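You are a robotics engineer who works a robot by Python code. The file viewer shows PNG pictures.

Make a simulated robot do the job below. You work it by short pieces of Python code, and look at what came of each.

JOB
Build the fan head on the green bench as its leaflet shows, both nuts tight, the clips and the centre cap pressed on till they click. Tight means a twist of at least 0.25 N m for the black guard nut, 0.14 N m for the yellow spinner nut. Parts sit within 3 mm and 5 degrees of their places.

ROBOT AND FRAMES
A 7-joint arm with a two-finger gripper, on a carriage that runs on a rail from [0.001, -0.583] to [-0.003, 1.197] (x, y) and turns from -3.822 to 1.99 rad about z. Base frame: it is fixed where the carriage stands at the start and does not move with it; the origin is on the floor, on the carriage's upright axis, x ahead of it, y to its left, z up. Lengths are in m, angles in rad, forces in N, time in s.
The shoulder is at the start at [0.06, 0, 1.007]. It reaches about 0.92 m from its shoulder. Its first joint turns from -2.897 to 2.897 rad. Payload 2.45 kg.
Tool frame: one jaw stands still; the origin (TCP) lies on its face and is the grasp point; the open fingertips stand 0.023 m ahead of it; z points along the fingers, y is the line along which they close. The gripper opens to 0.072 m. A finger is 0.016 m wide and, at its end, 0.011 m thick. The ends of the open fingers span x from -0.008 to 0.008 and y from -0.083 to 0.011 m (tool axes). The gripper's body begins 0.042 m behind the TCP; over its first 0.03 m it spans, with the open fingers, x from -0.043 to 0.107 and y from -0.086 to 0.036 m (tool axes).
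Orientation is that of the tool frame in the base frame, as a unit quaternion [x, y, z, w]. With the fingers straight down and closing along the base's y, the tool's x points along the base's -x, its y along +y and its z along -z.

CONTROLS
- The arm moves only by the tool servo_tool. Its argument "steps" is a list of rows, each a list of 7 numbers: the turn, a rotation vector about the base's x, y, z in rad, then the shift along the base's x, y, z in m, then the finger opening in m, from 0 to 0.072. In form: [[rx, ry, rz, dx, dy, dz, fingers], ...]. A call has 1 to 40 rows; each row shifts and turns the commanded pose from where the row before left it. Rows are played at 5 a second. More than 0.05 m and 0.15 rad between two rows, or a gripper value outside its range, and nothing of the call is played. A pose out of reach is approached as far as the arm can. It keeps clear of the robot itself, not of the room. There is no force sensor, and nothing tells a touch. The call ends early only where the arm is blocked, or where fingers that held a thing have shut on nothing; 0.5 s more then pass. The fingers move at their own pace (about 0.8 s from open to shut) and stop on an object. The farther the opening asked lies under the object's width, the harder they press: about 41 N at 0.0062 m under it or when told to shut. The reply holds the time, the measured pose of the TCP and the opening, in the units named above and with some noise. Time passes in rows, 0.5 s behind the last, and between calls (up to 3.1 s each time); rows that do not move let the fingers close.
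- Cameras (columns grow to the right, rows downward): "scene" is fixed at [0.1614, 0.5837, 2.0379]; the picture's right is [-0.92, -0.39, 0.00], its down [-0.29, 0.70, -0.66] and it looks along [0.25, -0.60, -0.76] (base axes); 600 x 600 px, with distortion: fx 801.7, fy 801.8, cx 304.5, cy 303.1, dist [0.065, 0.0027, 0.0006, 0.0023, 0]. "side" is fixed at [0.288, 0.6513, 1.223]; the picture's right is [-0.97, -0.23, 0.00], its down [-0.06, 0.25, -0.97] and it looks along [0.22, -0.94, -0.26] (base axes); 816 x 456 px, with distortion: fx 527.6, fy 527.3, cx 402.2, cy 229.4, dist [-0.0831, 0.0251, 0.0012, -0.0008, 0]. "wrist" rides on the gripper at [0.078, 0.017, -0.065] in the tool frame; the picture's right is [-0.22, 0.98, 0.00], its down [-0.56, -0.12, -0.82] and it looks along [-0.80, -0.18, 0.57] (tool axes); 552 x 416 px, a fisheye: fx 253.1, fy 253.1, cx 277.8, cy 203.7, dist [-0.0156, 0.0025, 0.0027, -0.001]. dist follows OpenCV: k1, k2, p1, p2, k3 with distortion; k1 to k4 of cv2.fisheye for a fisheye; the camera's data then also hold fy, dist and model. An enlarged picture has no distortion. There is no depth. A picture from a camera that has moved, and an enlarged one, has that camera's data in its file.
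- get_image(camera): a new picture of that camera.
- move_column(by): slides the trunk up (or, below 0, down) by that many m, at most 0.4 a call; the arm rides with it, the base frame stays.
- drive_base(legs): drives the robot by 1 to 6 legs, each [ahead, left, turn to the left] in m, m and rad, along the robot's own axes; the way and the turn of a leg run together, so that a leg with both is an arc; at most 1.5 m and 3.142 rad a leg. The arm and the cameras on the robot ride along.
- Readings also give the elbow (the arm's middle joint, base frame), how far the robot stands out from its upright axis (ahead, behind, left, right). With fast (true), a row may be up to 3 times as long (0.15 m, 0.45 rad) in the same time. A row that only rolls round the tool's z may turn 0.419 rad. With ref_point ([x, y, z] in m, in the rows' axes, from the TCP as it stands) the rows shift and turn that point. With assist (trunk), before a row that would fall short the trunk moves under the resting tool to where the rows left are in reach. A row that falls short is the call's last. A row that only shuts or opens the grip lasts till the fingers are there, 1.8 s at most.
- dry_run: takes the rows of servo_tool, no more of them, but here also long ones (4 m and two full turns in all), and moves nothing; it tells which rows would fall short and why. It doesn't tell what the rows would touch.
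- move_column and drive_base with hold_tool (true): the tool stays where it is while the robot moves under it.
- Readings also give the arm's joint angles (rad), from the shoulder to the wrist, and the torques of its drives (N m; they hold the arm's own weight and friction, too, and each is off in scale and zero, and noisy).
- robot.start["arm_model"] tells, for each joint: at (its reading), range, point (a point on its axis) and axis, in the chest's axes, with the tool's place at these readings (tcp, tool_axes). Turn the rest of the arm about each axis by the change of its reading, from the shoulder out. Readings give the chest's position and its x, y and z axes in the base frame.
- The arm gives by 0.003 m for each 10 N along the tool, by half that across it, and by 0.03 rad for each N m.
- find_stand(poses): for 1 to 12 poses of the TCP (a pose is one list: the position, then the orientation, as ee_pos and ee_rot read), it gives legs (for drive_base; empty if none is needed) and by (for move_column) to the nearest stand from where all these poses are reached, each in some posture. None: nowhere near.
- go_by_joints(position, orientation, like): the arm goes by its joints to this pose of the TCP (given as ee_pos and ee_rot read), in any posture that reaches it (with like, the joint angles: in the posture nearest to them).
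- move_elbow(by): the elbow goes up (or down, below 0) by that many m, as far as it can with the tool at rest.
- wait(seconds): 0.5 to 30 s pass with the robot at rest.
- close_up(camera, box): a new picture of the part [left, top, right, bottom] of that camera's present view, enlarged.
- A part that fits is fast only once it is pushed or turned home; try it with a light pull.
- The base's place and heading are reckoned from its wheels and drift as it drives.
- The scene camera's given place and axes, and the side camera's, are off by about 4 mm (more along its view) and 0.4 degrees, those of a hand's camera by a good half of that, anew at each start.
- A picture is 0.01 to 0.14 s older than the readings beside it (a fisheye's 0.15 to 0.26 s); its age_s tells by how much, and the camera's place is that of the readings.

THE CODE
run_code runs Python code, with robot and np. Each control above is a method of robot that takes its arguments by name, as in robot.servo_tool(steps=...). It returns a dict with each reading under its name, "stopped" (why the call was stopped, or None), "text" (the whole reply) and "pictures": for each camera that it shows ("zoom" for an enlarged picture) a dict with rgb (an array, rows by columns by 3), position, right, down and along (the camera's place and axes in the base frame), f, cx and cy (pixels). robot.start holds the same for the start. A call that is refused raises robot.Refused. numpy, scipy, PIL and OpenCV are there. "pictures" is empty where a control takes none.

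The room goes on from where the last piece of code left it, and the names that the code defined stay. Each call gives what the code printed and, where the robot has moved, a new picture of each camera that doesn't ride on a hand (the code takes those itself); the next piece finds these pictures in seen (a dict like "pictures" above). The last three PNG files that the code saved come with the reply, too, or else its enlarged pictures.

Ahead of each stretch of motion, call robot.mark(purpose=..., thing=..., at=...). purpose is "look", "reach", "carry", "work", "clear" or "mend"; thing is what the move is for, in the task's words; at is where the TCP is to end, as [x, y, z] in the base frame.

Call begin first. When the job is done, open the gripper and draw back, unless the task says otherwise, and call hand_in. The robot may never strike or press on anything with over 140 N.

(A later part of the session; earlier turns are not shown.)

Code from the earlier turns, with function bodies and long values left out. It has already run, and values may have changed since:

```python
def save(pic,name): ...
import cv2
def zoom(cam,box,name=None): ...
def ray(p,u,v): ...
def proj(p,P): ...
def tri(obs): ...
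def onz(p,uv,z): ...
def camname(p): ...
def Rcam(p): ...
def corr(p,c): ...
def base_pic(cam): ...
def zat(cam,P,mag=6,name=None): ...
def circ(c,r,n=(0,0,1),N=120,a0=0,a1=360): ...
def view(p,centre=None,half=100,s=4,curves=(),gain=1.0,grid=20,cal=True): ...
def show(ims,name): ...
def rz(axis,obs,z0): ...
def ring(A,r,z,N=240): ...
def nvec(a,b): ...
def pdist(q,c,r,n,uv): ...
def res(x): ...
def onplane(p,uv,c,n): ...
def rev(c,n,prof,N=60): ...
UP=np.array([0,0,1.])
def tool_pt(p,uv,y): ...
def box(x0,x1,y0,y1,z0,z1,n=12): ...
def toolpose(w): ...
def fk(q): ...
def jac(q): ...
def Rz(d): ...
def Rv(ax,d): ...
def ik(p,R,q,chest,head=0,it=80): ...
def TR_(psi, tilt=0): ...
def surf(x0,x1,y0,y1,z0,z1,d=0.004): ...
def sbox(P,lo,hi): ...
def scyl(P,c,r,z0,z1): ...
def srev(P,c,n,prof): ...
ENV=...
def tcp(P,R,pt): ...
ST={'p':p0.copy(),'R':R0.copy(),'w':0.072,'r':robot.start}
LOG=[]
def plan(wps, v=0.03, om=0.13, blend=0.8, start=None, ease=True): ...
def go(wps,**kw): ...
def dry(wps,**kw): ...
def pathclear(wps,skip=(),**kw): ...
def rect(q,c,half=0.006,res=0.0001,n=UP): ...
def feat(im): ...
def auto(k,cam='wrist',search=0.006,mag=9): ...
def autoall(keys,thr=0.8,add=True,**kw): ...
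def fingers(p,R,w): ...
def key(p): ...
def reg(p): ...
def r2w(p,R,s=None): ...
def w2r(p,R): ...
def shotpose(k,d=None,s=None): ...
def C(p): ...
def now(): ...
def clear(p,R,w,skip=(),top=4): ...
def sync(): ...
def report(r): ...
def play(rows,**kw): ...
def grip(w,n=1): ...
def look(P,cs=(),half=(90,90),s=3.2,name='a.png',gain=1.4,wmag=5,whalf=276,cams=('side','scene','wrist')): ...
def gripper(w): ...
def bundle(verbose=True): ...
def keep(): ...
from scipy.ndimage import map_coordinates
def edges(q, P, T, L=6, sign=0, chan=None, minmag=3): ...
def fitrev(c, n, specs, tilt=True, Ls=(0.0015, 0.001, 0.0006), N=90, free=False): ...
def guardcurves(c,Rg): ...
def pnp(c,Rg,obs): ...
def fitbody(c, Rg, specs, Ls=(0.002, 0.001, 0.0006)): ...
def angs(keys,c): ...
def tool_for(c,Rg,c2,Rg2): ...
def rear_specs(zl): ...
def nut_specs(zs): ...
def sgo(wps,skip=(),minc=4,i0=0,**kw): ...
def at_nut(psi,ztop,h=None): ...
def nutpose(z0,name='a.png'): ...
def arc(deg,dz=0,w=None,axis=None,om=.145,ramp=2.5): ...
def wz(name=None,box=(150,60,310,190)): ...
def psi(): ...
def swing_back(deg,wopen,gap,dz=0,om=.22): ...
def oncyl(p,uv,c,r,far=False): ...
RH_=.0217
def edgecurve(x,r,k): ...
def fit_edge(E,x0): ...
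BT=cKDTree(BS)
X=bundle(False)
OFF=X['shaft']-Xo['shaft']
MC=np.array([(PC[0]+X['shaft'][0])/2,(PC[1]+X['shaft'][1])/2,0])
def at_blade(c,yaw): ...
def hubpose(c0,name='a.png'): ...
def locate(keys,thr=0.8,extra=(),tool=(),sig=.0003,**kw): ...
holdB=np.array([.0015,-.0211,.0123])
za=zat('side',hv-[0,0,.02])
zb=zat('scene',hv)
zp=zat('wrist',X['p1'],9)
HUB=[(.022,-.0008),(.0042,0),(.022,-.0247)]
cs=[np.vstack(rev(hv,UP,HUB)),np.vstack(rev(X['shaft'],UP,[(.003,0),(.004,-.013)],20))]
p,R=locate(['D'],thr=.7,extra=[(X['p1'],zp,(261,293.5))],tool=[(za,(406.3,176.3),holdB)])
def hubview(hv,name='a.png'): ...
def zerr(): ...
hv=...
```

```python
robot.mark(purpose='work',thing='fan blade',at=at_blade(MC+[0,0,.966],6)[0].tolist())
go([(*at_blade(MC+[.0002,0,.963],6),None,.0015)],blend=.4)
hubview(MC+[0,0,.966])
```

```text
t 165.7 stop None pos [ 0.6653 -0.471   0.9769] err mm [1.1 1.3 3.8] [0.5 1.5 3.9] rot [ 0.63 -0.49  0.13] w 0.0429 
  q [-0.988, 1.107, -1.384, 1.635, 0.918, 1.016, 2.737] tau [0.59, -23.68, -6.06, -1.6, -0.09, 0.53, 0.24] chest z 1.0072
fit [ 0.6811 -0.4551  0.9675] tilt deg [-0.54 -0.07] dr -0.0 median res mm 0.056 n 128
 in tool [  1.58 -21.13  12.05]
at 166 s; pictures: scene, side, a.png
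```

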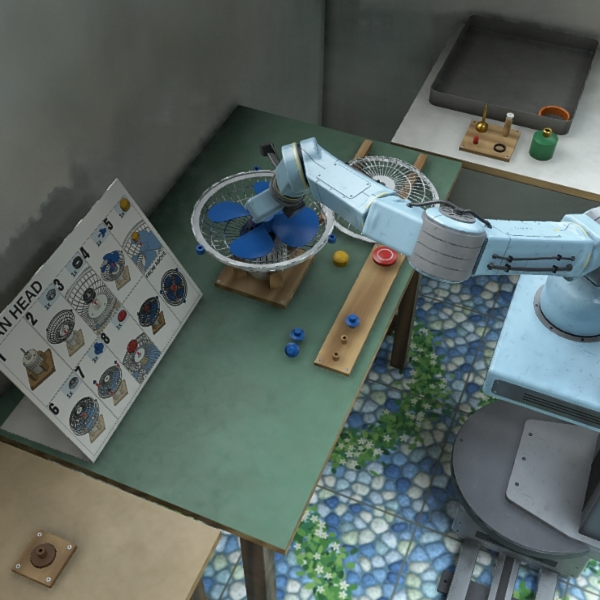

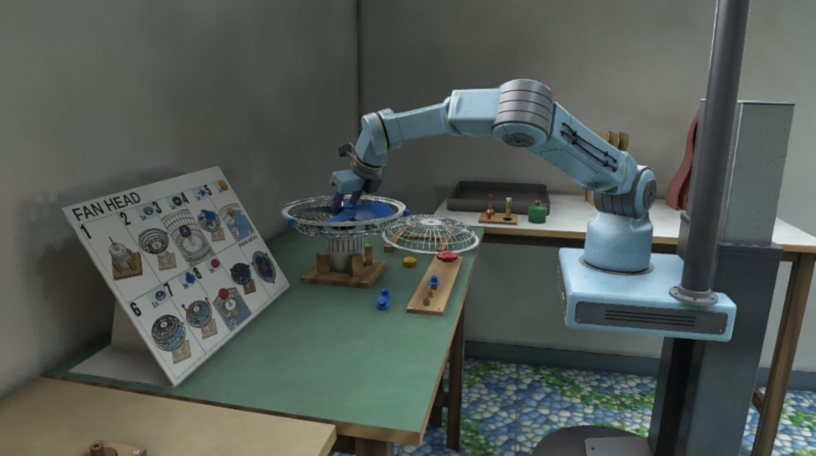

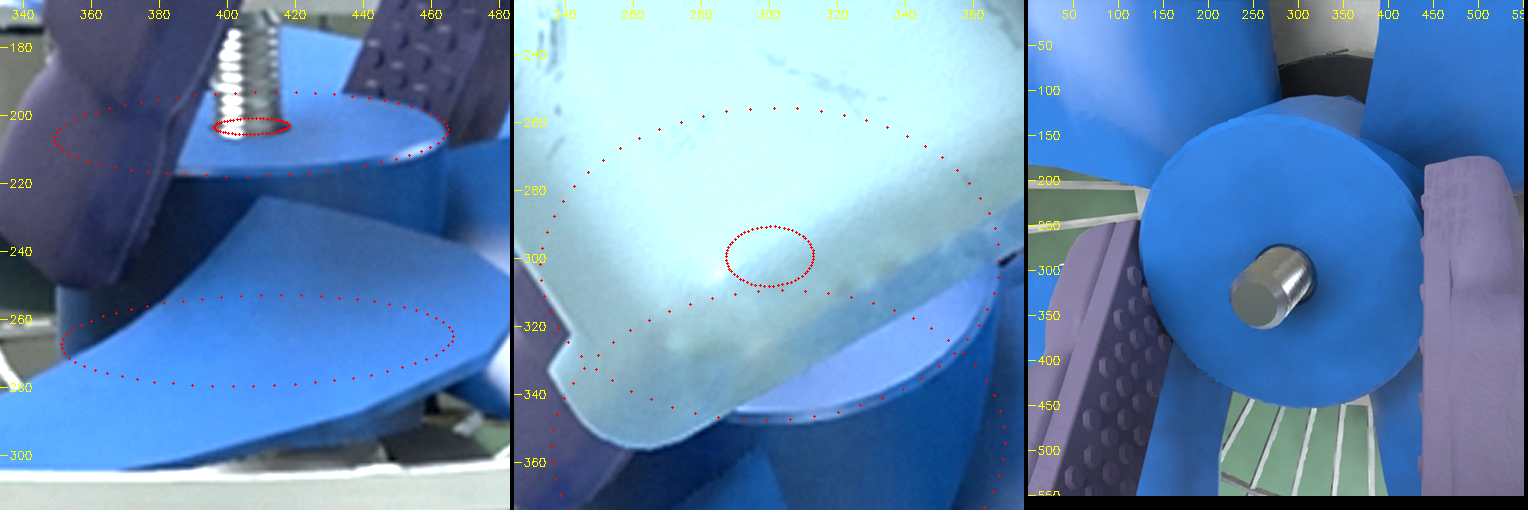

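```python
def hubz(z0=.966):
    P=MC+[0,0,z0];z=zat('side',MC+[0,0,.956]);q=C(z);g=np.abs(np.gradient(cv2.GaussianBlur(z['rgb'].mean(2),(0,0),.8))[0]);o=[]
    for dz in np.arange(-.003,.005,.00005):
        uv=proj(q,circ(P+[0,0,dz-.0008],.022,N=40,a0=95,a1=150));o.append((map_coordinates(g,[uv[:,1],uv[:,0]],order=1).sum(),dz))
    print('hub top',round(z0+max(o)[1],5))
hubz()
go([(*at_blade(MC+[.0002,0,.9605],6),None,.0015)],blend=.3);hubz()
go([(*at_blade(MC+[.0002,0,.9668],6),None,.002)],blend=.4);hubz()
```

```text
hub top 0.96675
t 166.6 stop None pos [ 0.6654 -0.4719  0.9754] err mm [1.  1.2 6.2] [0.6 0.6 4.9] rot [ 0.56 -0.7   0.2 ] w 0.0429 
  q [-0.988, 1.107, -1.382, 1.639, 0.923, 1.011, 2.735] tau [0.39, -21.96, -4.93, -1.02, -0.24, 0.81, 0.18] chest z 1.0073
hub top 0.9667
t 167.9 stop None pos [ 0.6651 -0.4712  0.977 ] err mm [1.3 1.3 0.1] [0.3 1.4 0.1] rot [ 0.61 -0.12  0.08] w 0.0429 
  q [-0.986, 1.107, -1.382, 1.632, 0.908, 1.023, 2.738] tau [0.66, -27.06, -8.07, -1.94, 0.04, -0.09, 0.32] chest z 1.0071
hub top 0.96685
at 168 s; pictures: scene, side, 753_zoom.png, 756_zoom.png, 759_zoom.png
```

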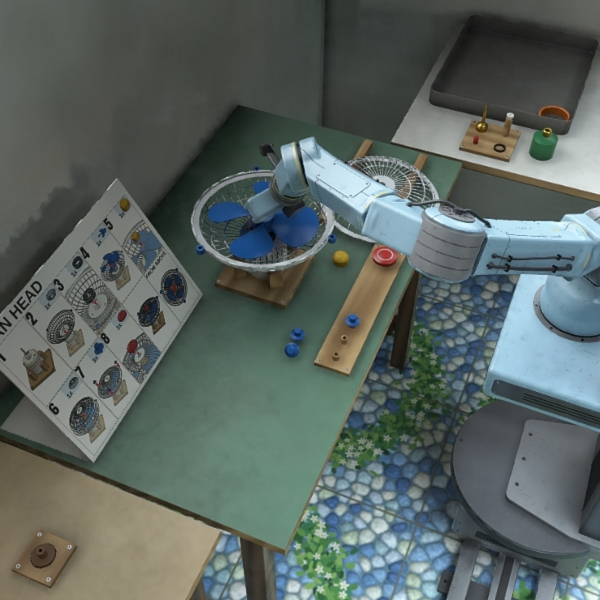

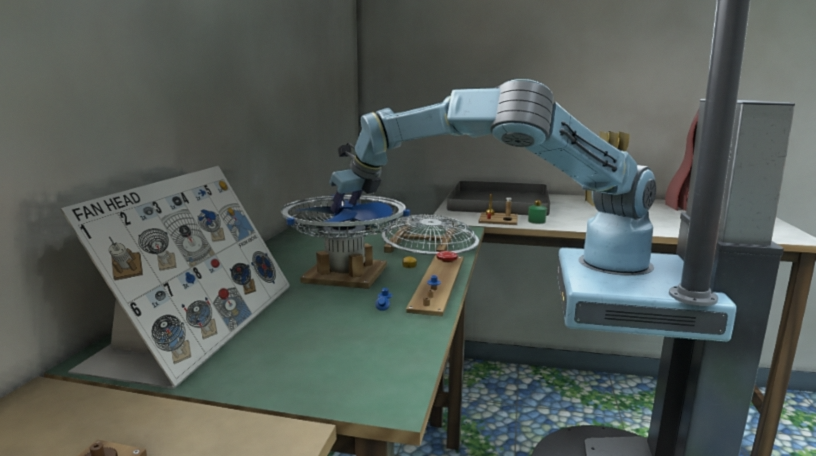

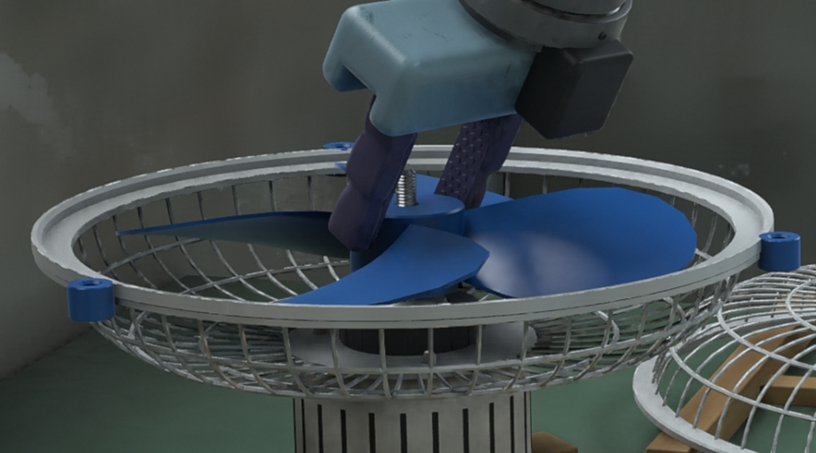

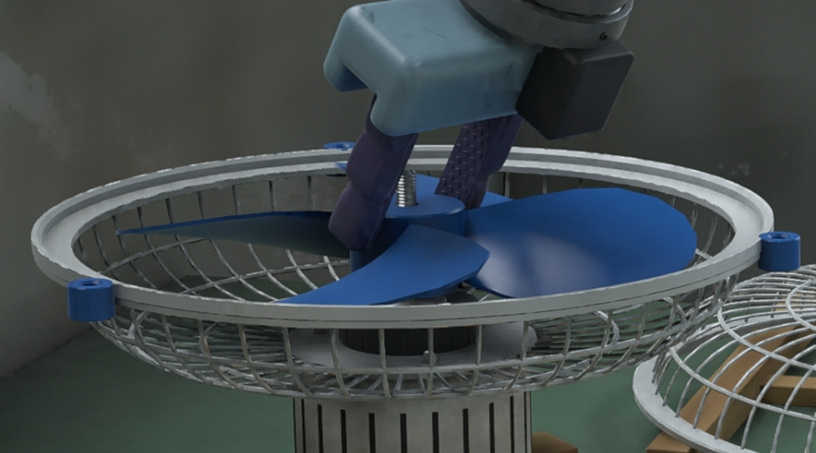

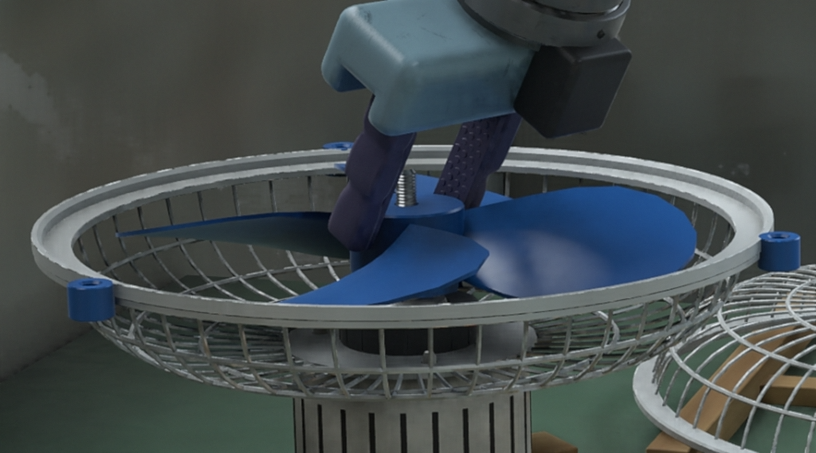

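```python
ZH=.9661
t0=ST['p'].copy();R_=ST['R'].copy()
robot.mark(purpose='clear',thing='fan blade',at=(t0+[0,0,.04]).tolist())
play(grip(.053)+plan([(t0+R_@[0,.0035,0]+[0,0,.002],None,.053,.003),(t0+R_@[0,.004,0]+[0,0,.04],None,.053,.015)],blend=.45)[0]);hubz()
ENV['blade']=lambda P:np.minimum(BT.query((P+OFF-MC-[0,0,ZH])@Rz(6))[0],scyl(P+OFF,MC,.022,.93,ZH))
SPc=X['spin'].copy();RSp=TR_(124.4,15);pSp=tcp(SPc-[0,0,.009],RSp,[.001,-.0177,.023])
pre=pSp+RSp@[0,.003,-.022]
wps=[([.56,-.53,1.06],TR_(40,0),.043),(pre+RSp@[.008,0,-.185],RSp,.043),(pre+RSp@[.004,0,-.04],RSp,.043),(pre,RSp,.043,.015)]
dry(wps,om=.145);print(clear(pSp,RSp,.043,skip=['spin']))
robot.mark(purpose='reach',thing='yellow spinner nut',at=pSp.tolist());sgo(wps,om=.145)
p,R=locate(['E','F'],thr=.75)
SPIN=[(0.017,0),(0.017,-0.014)]
zs=look(SPc,fingers(p,R,.043)+[np.vstack(rev(SPc,UP,SPIN))],half=(110,120),s=2.2,wmag=2.5)
```

```text
t 170.0 stop None pos [ 0.6635 -0.4762  1.0171] err mm [-0.   1.1  1.2] [ 0.5 -0.1  0.3] rot [0.3  0.33 0.09] w 0.0529 
  q [-0.988, 1.054, -1.428, 1.593, 0.803, 1.1, 2.752] tau [0.47, -27.05, -8.37, -2.93, 0.16, -0.51, 0.11] chest z 1.0072
hub top 0.9659
41 every row is in reach
[(3.2, 'fix', 'table'), (3.2, 'mov', 'table'), (21.3, 'body', 'front'), (22.4, 'wrist', 'rear')]
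clearance [((6.2, 'fix', 'spin'), 41), ((6.3, 'fix', 'spin'), 40.5)]
t 178.5 stop None pos [ 0.5255 -0.5352  0.8484] err mm [-0.8  1.6  1.2] [-0.4  2.  -1. ] rot [-0.1  -0.17 -0.21] w 0.0428 
  q [-0.026, 0.628, 0.017, 2.133, 0.632, 0.229, -1.274] tau [0.44, -23.76, 0.38, -2.64, 0.17, -0.44, -0.08] chest z 1.0067
t 178.8 stop None pos [ 0.5256 -0.5351  0.8482] err mm [-0.8  1.7  1.5] [-0.4  2.1 -0.8] rot [-0.1  -0.18 -0.22] w 0.0428 
  q [-0.026, 0.628, 0.017, 2.133, 0.632, 0.229, -1.274] tau [0.78, -24.18, -0.44, -3.35, 0.04, -0.4, -0.02] chest z 1.0067
E 0.43 [-2.4  1.6] | F 0.43 [-3.4 -1.3] | 
shot corr [0.04 0.07 0.09] [ 0.2 -0.8  0.3] vs cmd [-0.2  1.3 -0.5] [-0.06 -0.11 -0.13] cost 2.3 []
at 179 s; pictures: scene, side, a.png
```

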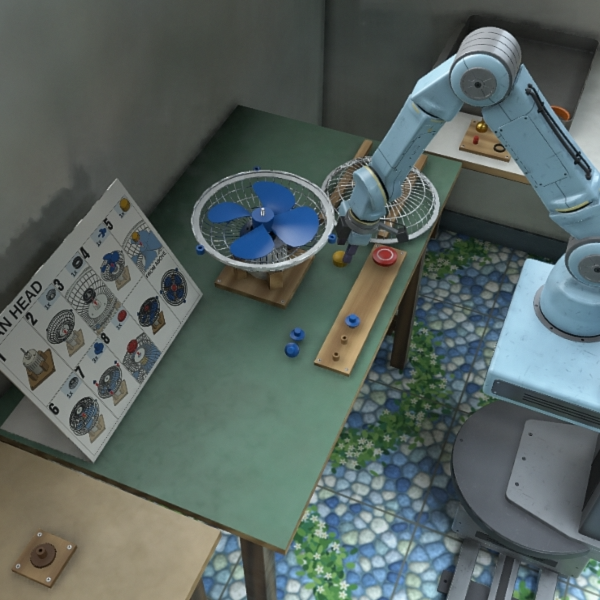

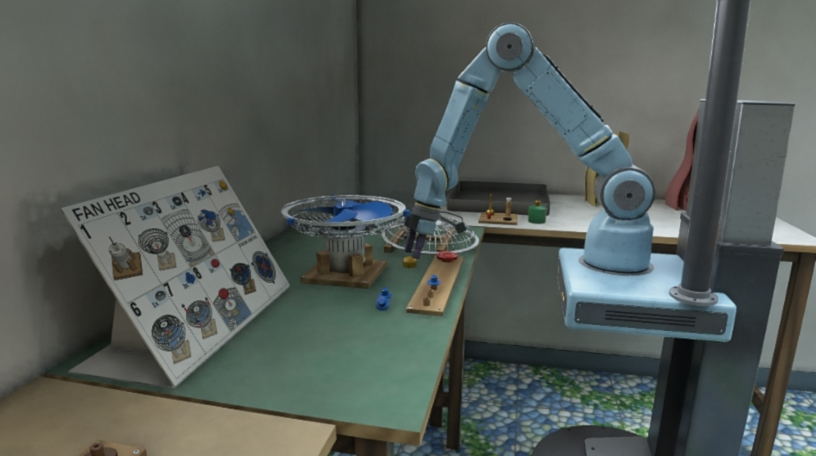

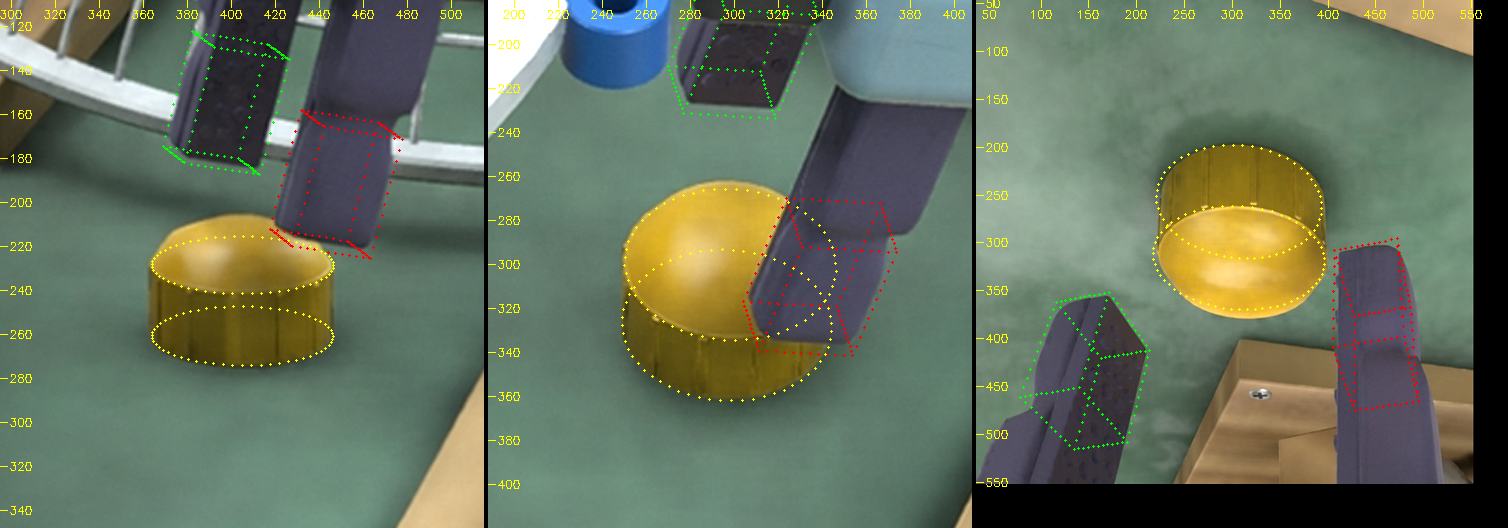

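```python
p,R=locate([],extra=[(X['E'],zs['wrist'],(328.5,459))],tool=[(zs['side'],(413.5,184),[.008,-.043,.0227]),(zs['scene'],(320,228),[.008,-.043,.0227])]);sync()
pSp=tcp(SPc-[0,0,.009],RSp,[.001,-.018,.023])
go([(pSp+RSp@[0,.0025,-.004],RSp,.043,.007),(pSp,RSp,.043,.003)],blend=.6);play(grip(.0312))
SPIN=[(0.0173,0),(0.0173,-0.014)]
def spin_in_tool(h0,n0=None):
    p,R=now();zw=zat('wrist',p+R@h0,3);cw,nw=fitrev(p+R@h0,UP,[(zw,.0171,0,'near'),(zw,.0171,-.014,'near')],tilt=False,Ls=(.002,.001,.0006));h=R.T@(cw-p);print(' in tool',np.round(h*1000,2));return h,zw
holdS,zw=spin_in_tool(RSp.T@(SPc-pSp)+[0,.001,0])
def at_spin(psi_,z,tilt=15,h=None): R=TR_(psi_,tilt);return tcp(MC+[0,0,z],R,holdS if h is None else h),R
hv=X['shaft'][2]+.014+.004
wps=[(pSp+RSp@[0,0,-.03],RSp,None,.012),(pSp+RSp@[.008,0,-.2],RSp,None),(at_spin(160,hv+.04)[0]+[-.09,-.06,0],TR_(165,15),None),(*at_spin(215,hv+.02),None),(*at_spin(215,hv),None,.008)]
dry(wps)
robot.mark(purpose='carry',thing='yellow spinner nut',at=at_spin(215,.985)[0].tolist());sgo(wps,skip=['spin','table'])
p,R=locate([])
zs=look(MC+[0,0,hv-.01],fingers(p,R,.034)+[np.vstack(rev(MC+[0,0,hv],UP,SPIN)),np.vstack(rev(X['shaft'],UP,[(.003,0),(.022,ZH-.0008-X['shaft'][2])],40))],half=(70,80),s=3.4,wmag=3)
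```

```text
shot corr [0.01 0.1  0.2 ] [ 0.1 -1.8  1.3] vs cmd [-0.3  0.3  0.5] [-0.09 -0.08 -0.02] cost 9.4 [0.8 0.8 3.5]
sync [-0.3  0.3  0.5] [-0.09 -0.08 -0.02]
t 180.5 stop None pos [ 0.5337 -0.535   0.8273] err mm [1.1 1.4 0.6] [ 1.5  1.1 -0.4] rot [-0.11 -0.19 -0.27] w 0.0428 
  q [0.007, 0.686, 0.063, 2.114, 0.653, 0.175, -1.278] tau [0.65, -25.18, 0.08, -2.52, 0.0, -0.44, -0.04] chest z 1.0067
t 181.3 stop None pos [ 0.5337 -0.5351  0.8275] err mm [1.2 1.4 0.8] [ 1.5  1.  -0.3] rot [-0.11 -0.2  -0.27] w 0.0333 
  q [0.007, 0.686, 0.063, 2.114, 0.653, 0.175, -1.278] tau [0.59, -25.39, -0.14, -2.86, 0.01, -0.34, -0.09] chest z 1.0067
fit [ 0.5473 -0.5459  0.8145] tilt deg [0. 0.] dr -0.0 median res mm 0.049 n 76
 in tool [ -1.6  -16.52  13.93]
27 every row is in reach
clearance [((13.5, 'mov', 'shaft'), 26.5), ((13.5, 'mov', 'shaft'), 27)]
t 186.8 stop None pos [ 0.6697 -0.4699  1.0101] err mm [ 1.2  0.6 -0.4] [-0.1  0.6 -0.4] rot [ 0.26  0.24 -0.28] w 0.0333 
  q [-0.035, 0.819, 0.152, 1.098, -0.349, 1.62, -2.546] tau [0.67, -33.63, 1.21, -6.35, 0.46, 0.0, -0.03] chest z 1.0073

shot corr [-0.1  -0.1   0.11] [ 0.1 -0.2  0.2] vs cmd [-0.1  0.3 -0.3] [ 0.16  0.14 -0.17] cost 2.1 []
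at 187 s; pictures: scene, side, a.png
```

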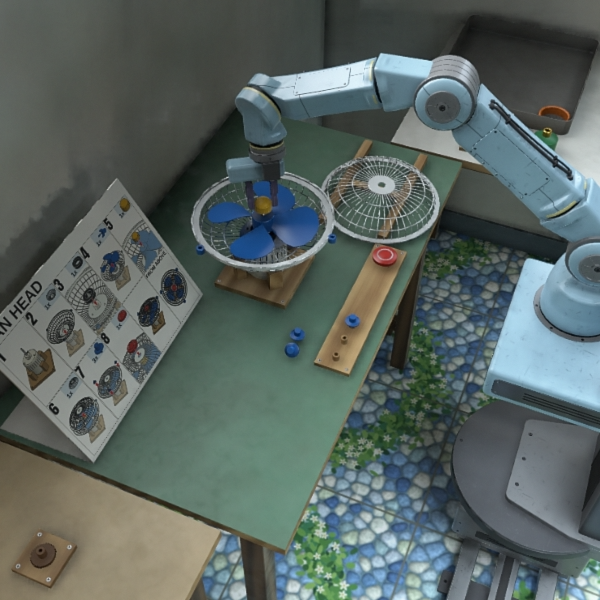

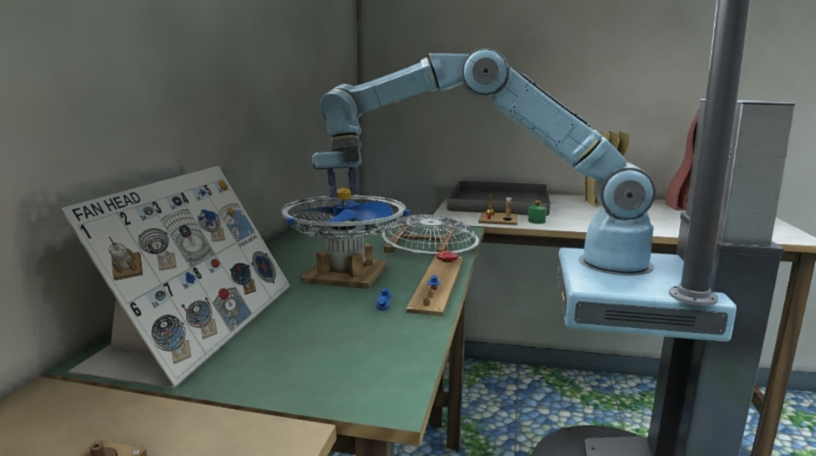

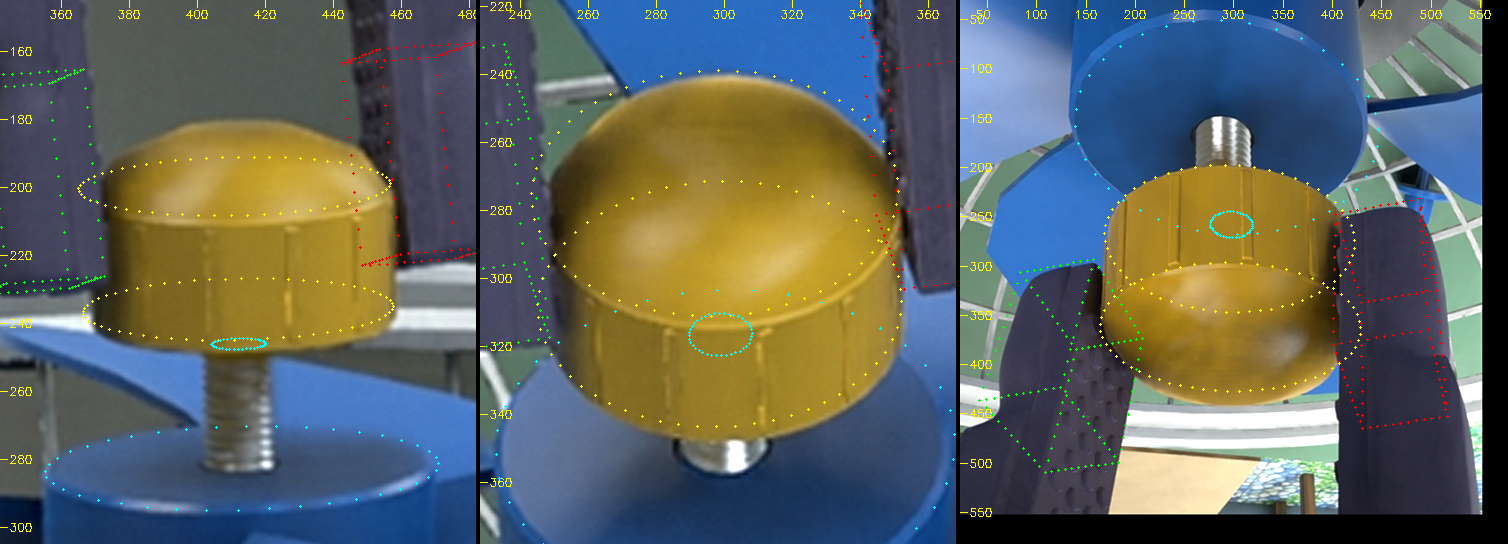

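```python
def spinpose(z0,name='a.png',tilt=False):
    P=MC+[0,0,z0];zs={c:zat(c,P-[0,0,.008],3 if c=='wrist' else 6) for c in('side','scene','wrist')}
    q=C(zs['side']);im=zs['side']['rgb'].astype(float);y=cv2.GaussianBlur((im[...,0]-im[...,2])/(im.sum(2)+20),(0,0),.7);g=-np.gradient(y)[0];o=[]
    for dz in np.arange(-.004,.007,.00005):
        uv=proj(q,circ(P+[0,0,dz-.014],.0171,N=60,a0=40,a1=180));o.append((map_coordinates(g,[uv[:,1],uv[:,0]],order=1).sum(),dz))
    z=z0+max(o)[1];print('spinner rim z',round(z,4),'gap to hub mm',round((z-.014-ZH)*1000,2),'commanded',z0)
    cs=[np.vstack(rev(MC+[0,0,z],UP,SPIN))]
    show([view(zs['side'],P-[0,0,.008],70,3.4,cs,gain=1.4),view(zs['scene'],P-[0,0,.008],70,3.4,cs,gain=1.4),view(zs['wrist'],None,276,.86,gain=1.4,grid=50)],name);return z
cf,nf=fitrev(MC+[-.0005,0,hv-.001],UP,[(zs[c],.0171,h,(60,185)) for c in('side','scene') for h in(0,-.014)],tilt=False,N=180);print((cf-MC)*1000)
hb,_=fitrev(MC+[0,0,ZH],UP,[(zs['wrist'],.022,-.0008,(230,380))],tilt=False,Ls=(.003,.0015,.0008),N=180)
holdS,zw=spin_in_tool(holdS)
p,R=locate([],extra=[(MC+[0,0,ZH],zs['wrist'],(287.5,169))],tool=[(zs[c],tuple(proj(C(zs[c]),cf)[0]),holdS) for c in('side','scene')]);print((p+R@holdS-MC)*1000);sync()
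go([(*at_spin(215,.9945),None,.0012),(*at_spin(215,.988),None,.0015)],blend=.5)
z=spinpose(.988)
```

```text
fit [ 0.6794 -0.4562  0.9963] tilt deg [ 0. -0.] dr -0.0 median res mm 0.081 n 258
[-9.90706231e-01  5.58394105e-01  9.96318735e+02]
fit [ 0.6813 -0.4556  0.9635] tilt deg [-0.  0.] dr -0.0 median res mm 0.03 n 82
fit [ 0.6803 -0.4564  0.9972] tilt deg [0. 0.] dr -0.0 median res mm 0.056 n 74
 in tool [ -1.66 -16.54  13.97]

shot corr [-0.06 -0.01  0.13] [-1.5  1.3  0.4] vs cmd [-1.6  1.9 -0.1] [ 0.2   0.23 -0.15] cost 18.2 [1.8 5.  1.7]
[ -1.66946085   1.958866   997.36673677]
sync [-1.6  1.9 -0.1] [ 0.2   0.23 -0.15]
t 189.1 stop None pos [ 0.6709 -0.4697  1.0011] err mm [2.  0.1 0.3] [1.1 0.8 0.1] rot [ 0.27 -0.28 -0.14] w 0.0333 
  q [-0.033, 0.822, 0.154, 1.115, -0.337, 1.578, -2.536] tau [1.64, -31.32, 0.23, -5.8, -0.15, -0.46, 0.09] chest z 1.0073
spinner rim z 0.9874 gap to hub mm 7.35 commanded 0.988
at 189 s; pictures: scene, side, a.png
```

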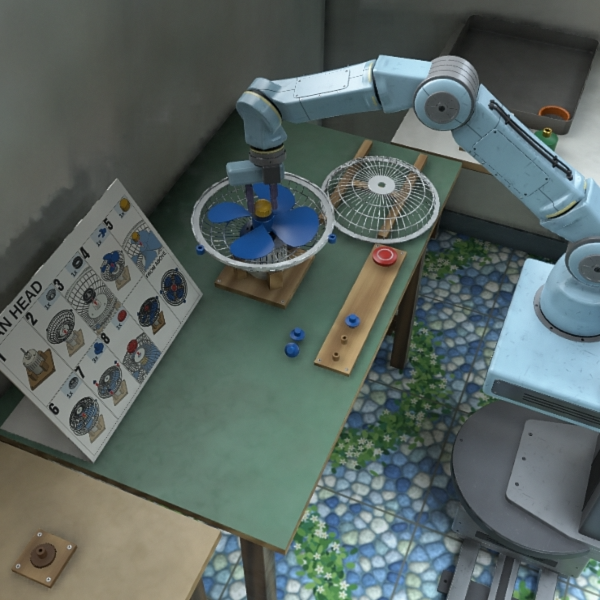

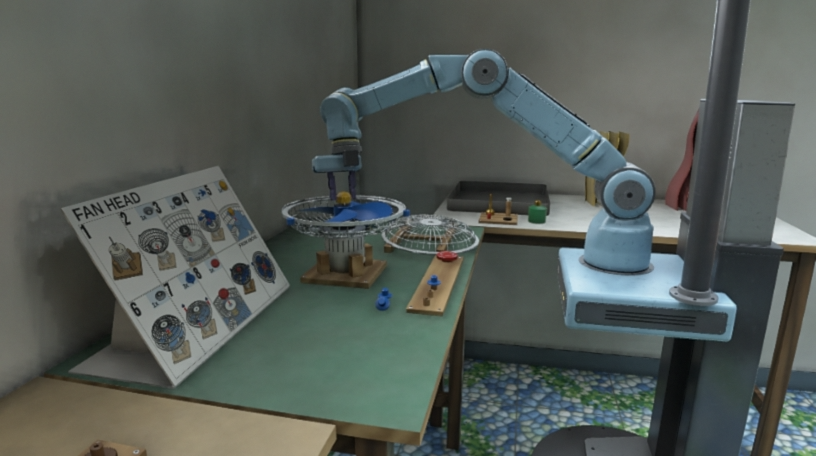

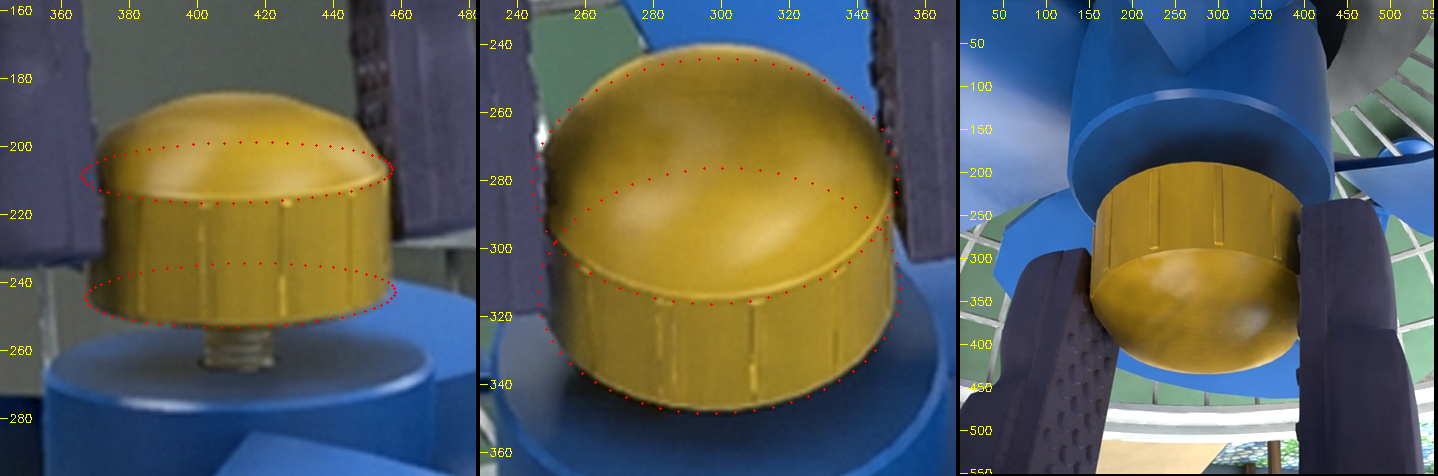

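```python
ST['p']=ST['p']+[.0007,-.0008,-.0005]
go([(*at_spin(215,.9845),None,.0012)],blend=.4);z=spinpose(.9845)
if z<.9851:
    go([(*at_spin(215,.9825),None,.0012)],blend=.3);z=spinpose(.9825,'b.png')
```

```text
t 190.2 stop None pos [ 0.67   -0.4699  0.9991] err mm [0.9 2.4 0.5] [0.2 0.6 1.5] rot [ 0.14 -0.34 -0.21] w 0.0333 
  q [-0.035, 0.824, 0.154, 1.121, -0.333, 1.567, -2.532] tau [0.96, -31.86, 0.35, -5.9, 0.06, -0.22, 0.03] chest z 1.0074
spinner rim z 0.9839 gap to hub mm 3.8 commanded 0.9845
t 191.2 stop None pos [ 0.67  -0.47   0.999] err mm [0.9 2.4 2.4] [0.1 0.5 3.5] rot [ 0.19 -0.4  -0.22] w 0.0333 
  q [-0.033, 0.824, 0.154, 1.122, -0.333, 1.566, -2.531] tau [2.07, -28.11, -0.36, -5.07, -0.37, -0.45, -0.03] chest z 1.0074
spinner rim z 0.9838 gap to hub mm 3.75 commanded 0.9825
at 191 s; pictures: scene, side, a.png, b.png
```

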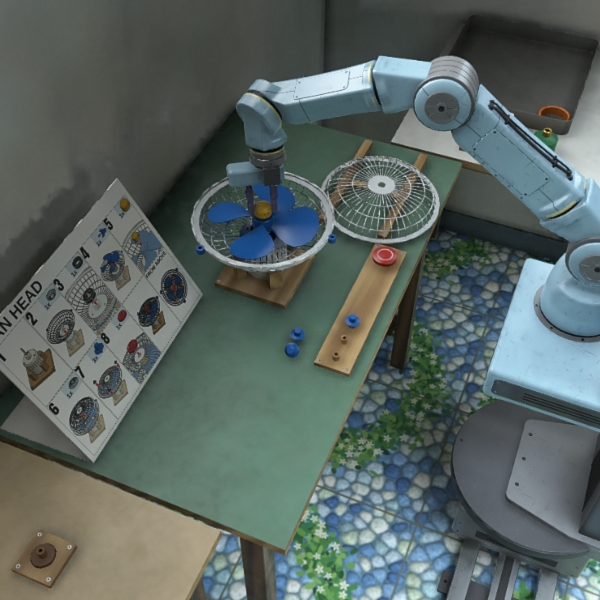

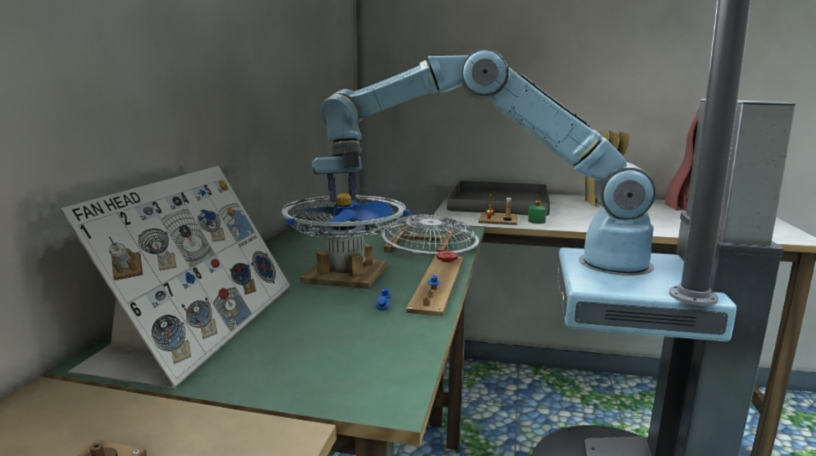

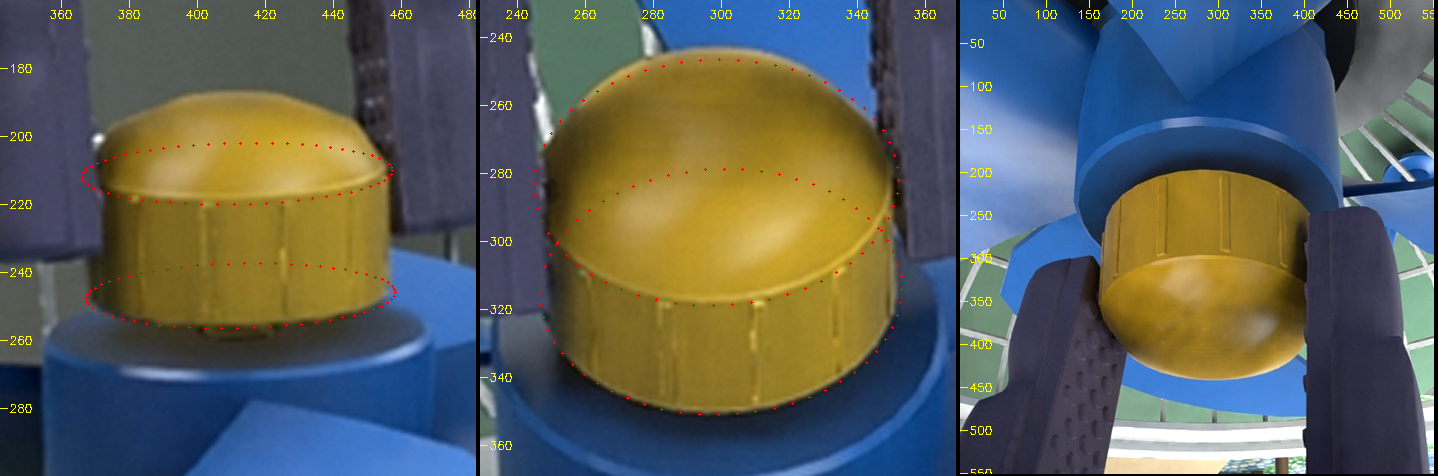

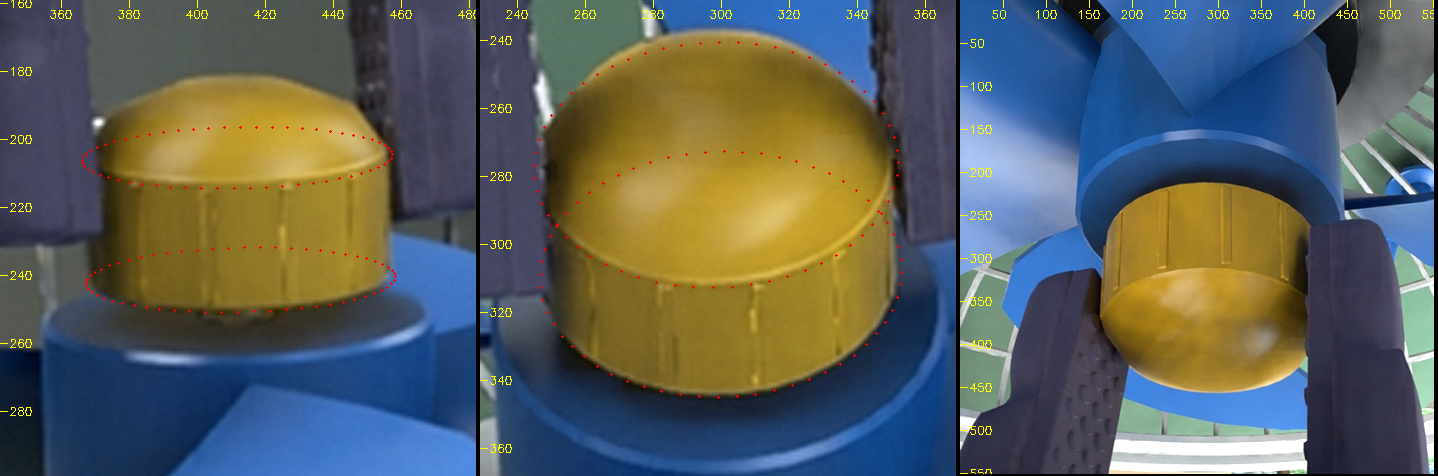

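```python
robot.mark(purpose='work',thing='yellow spinner nut',at=at_spin(-120,.9805,0)[0].tolist())
w_a=wz()
rows=arc(-170,.0003);print(robot.dry_run(steps=rows)['text']);play(rows)
w_b=wz();z=spinpose(.9825)
show([view(w,None,276,1.2,gain=1.5,grid=50) for w in(w_a,w_b)],'b.png')
```

```text
every row is in reach
t 196.1 stop None pos [ 0.6892 -0.44    0.998 ] err mm [1.5 1.2 1.3] [0.8 1.4 2.2] rot [ 0.05  0.37 -0.08] w 0.0333 
  q [-0.709, 0.922, -0.89, 1.23, 0.166, 1.292, 0.337] tau [2.11, -29.46, -6.76, -3.75, -0.76, -0.82, 0.0] chest z 1.0072
spinner rim z 0.979 gap to hub mm -1.1 commanded 0.9825
at 196 s; pictures: scene, side, a.png, b.png
```

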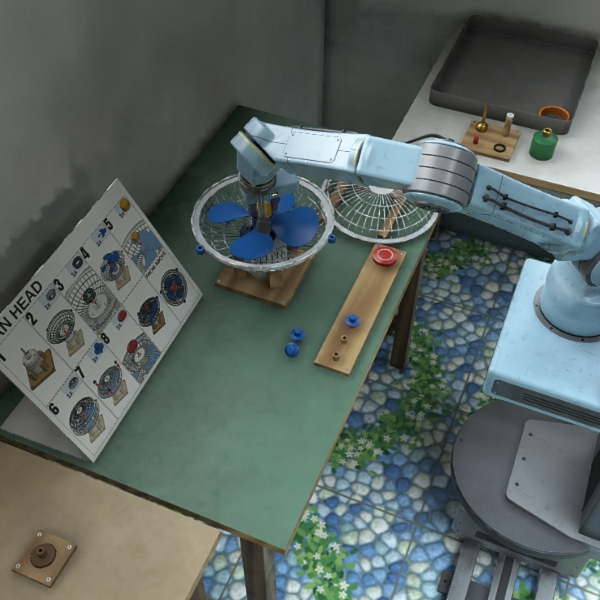

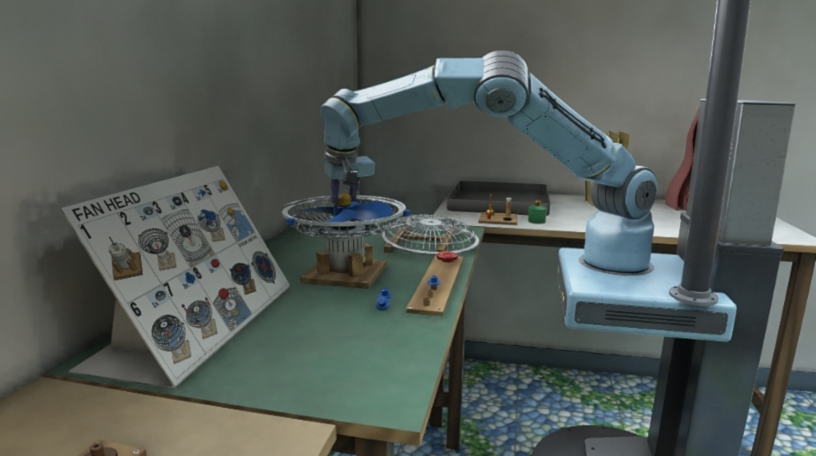

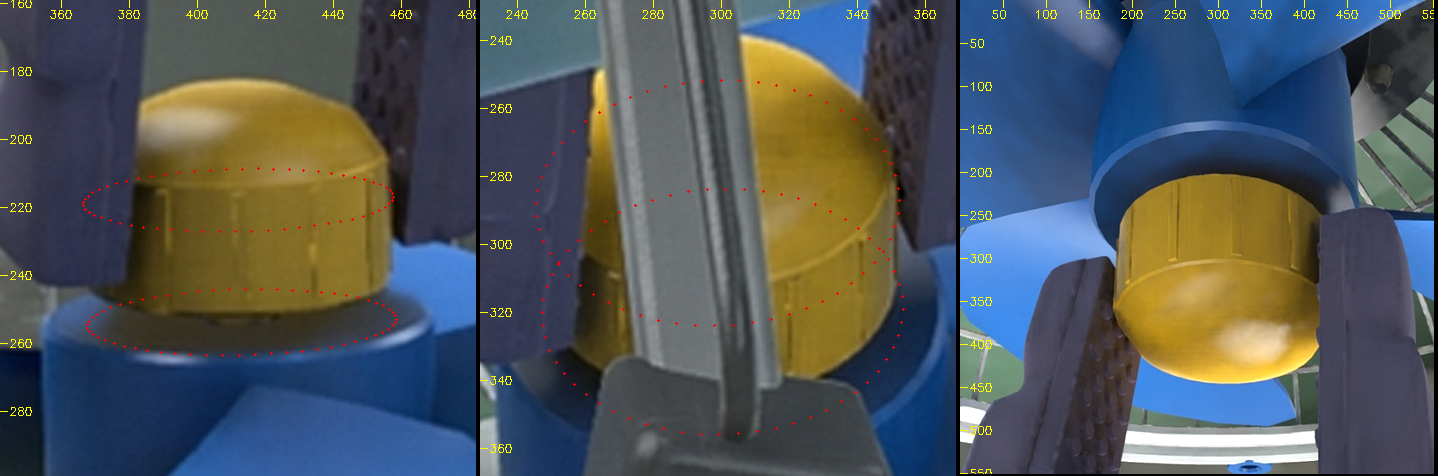

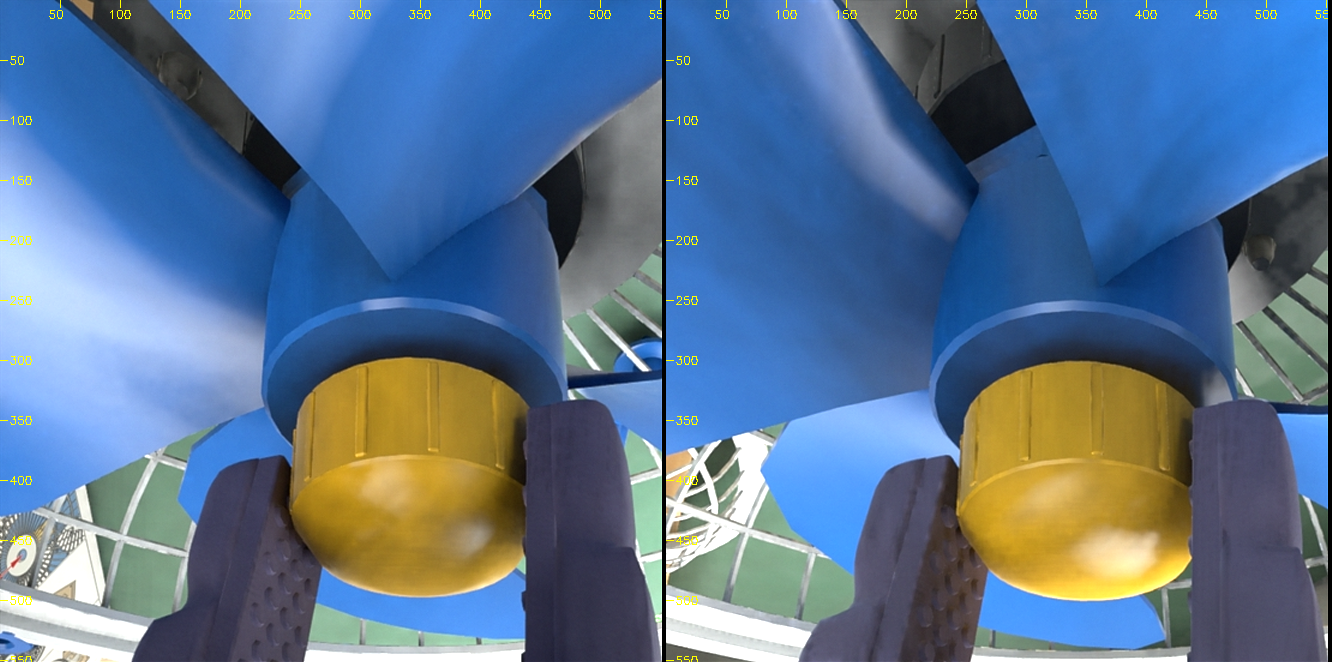

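```python
def spinpose(z0=.9825,name='a.png'):
    P=MC+[0,0,.9825];zs={c:zat(c,P-[0,0,.008],3 if c=='wrist' else 6) for c in('side','scene','wrist')}
    q=C(zs['side']);im=zs['side']['rgb'].astype(float);y=cv2.GaussianBlur(np.clip(im[...,0]-im[...,2],0,None),(0,0),.7);g=-np.gradient(y)[0];o=[]
    for z in np.arange(.979,.987,.00002):
        uv=proj(q,circ(MC+[0,0,z-.014],.0171,N=60,a0=70,a1=160));o.append((map_coordinates(g,[uv[:,1],uv[:,0]],order=3).sum(),z))
    z=max(o)[1];print('spinner rim z',round(z,5),'gap to hub mm',round((z-.014-ZH)*1000,2))
    cs=[np.vstack(rev(MC+[0,0,z],UP,SPIN))]
    show([view(zs['side'],P-[0,0,.008],70,3.4,cs,gain=1.4),view(zs['scene'],P-[0,0,.008],70,3.4,cs,gain=1.4),view(zs['wrist'],None,276,.86,gain=1.4,grid=50)],name);return z
spinpose()
rows=arc(-160,-.0003);print(robot.dry_run(steps=rows)['text']);play(rows)
w_a=wz();z=spinpose()
```

```text
spinner rim z 0.98362 gap to hub mm 3.52
every row is in reach
t 200.7 stop None pos [ 0.678  -0.4729  0.9961] err mm [0.6 2.3 1.4] [-0.1  1.1  0.5] rot [ 0.31 -0.16 -0.09] w 0.0329 
  q [-0.557, 1.241, -1.435, 0.948, 0.284, 2.473, 2.239] tau [1.39, -33.62, -7.54, -1.09, -0.3, -0.23, -0.02] chest z 1.0047
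spinner rim z 0.98312 gap to hub mm 3.02
at 201 s; pictures: scene, side, a.png
```

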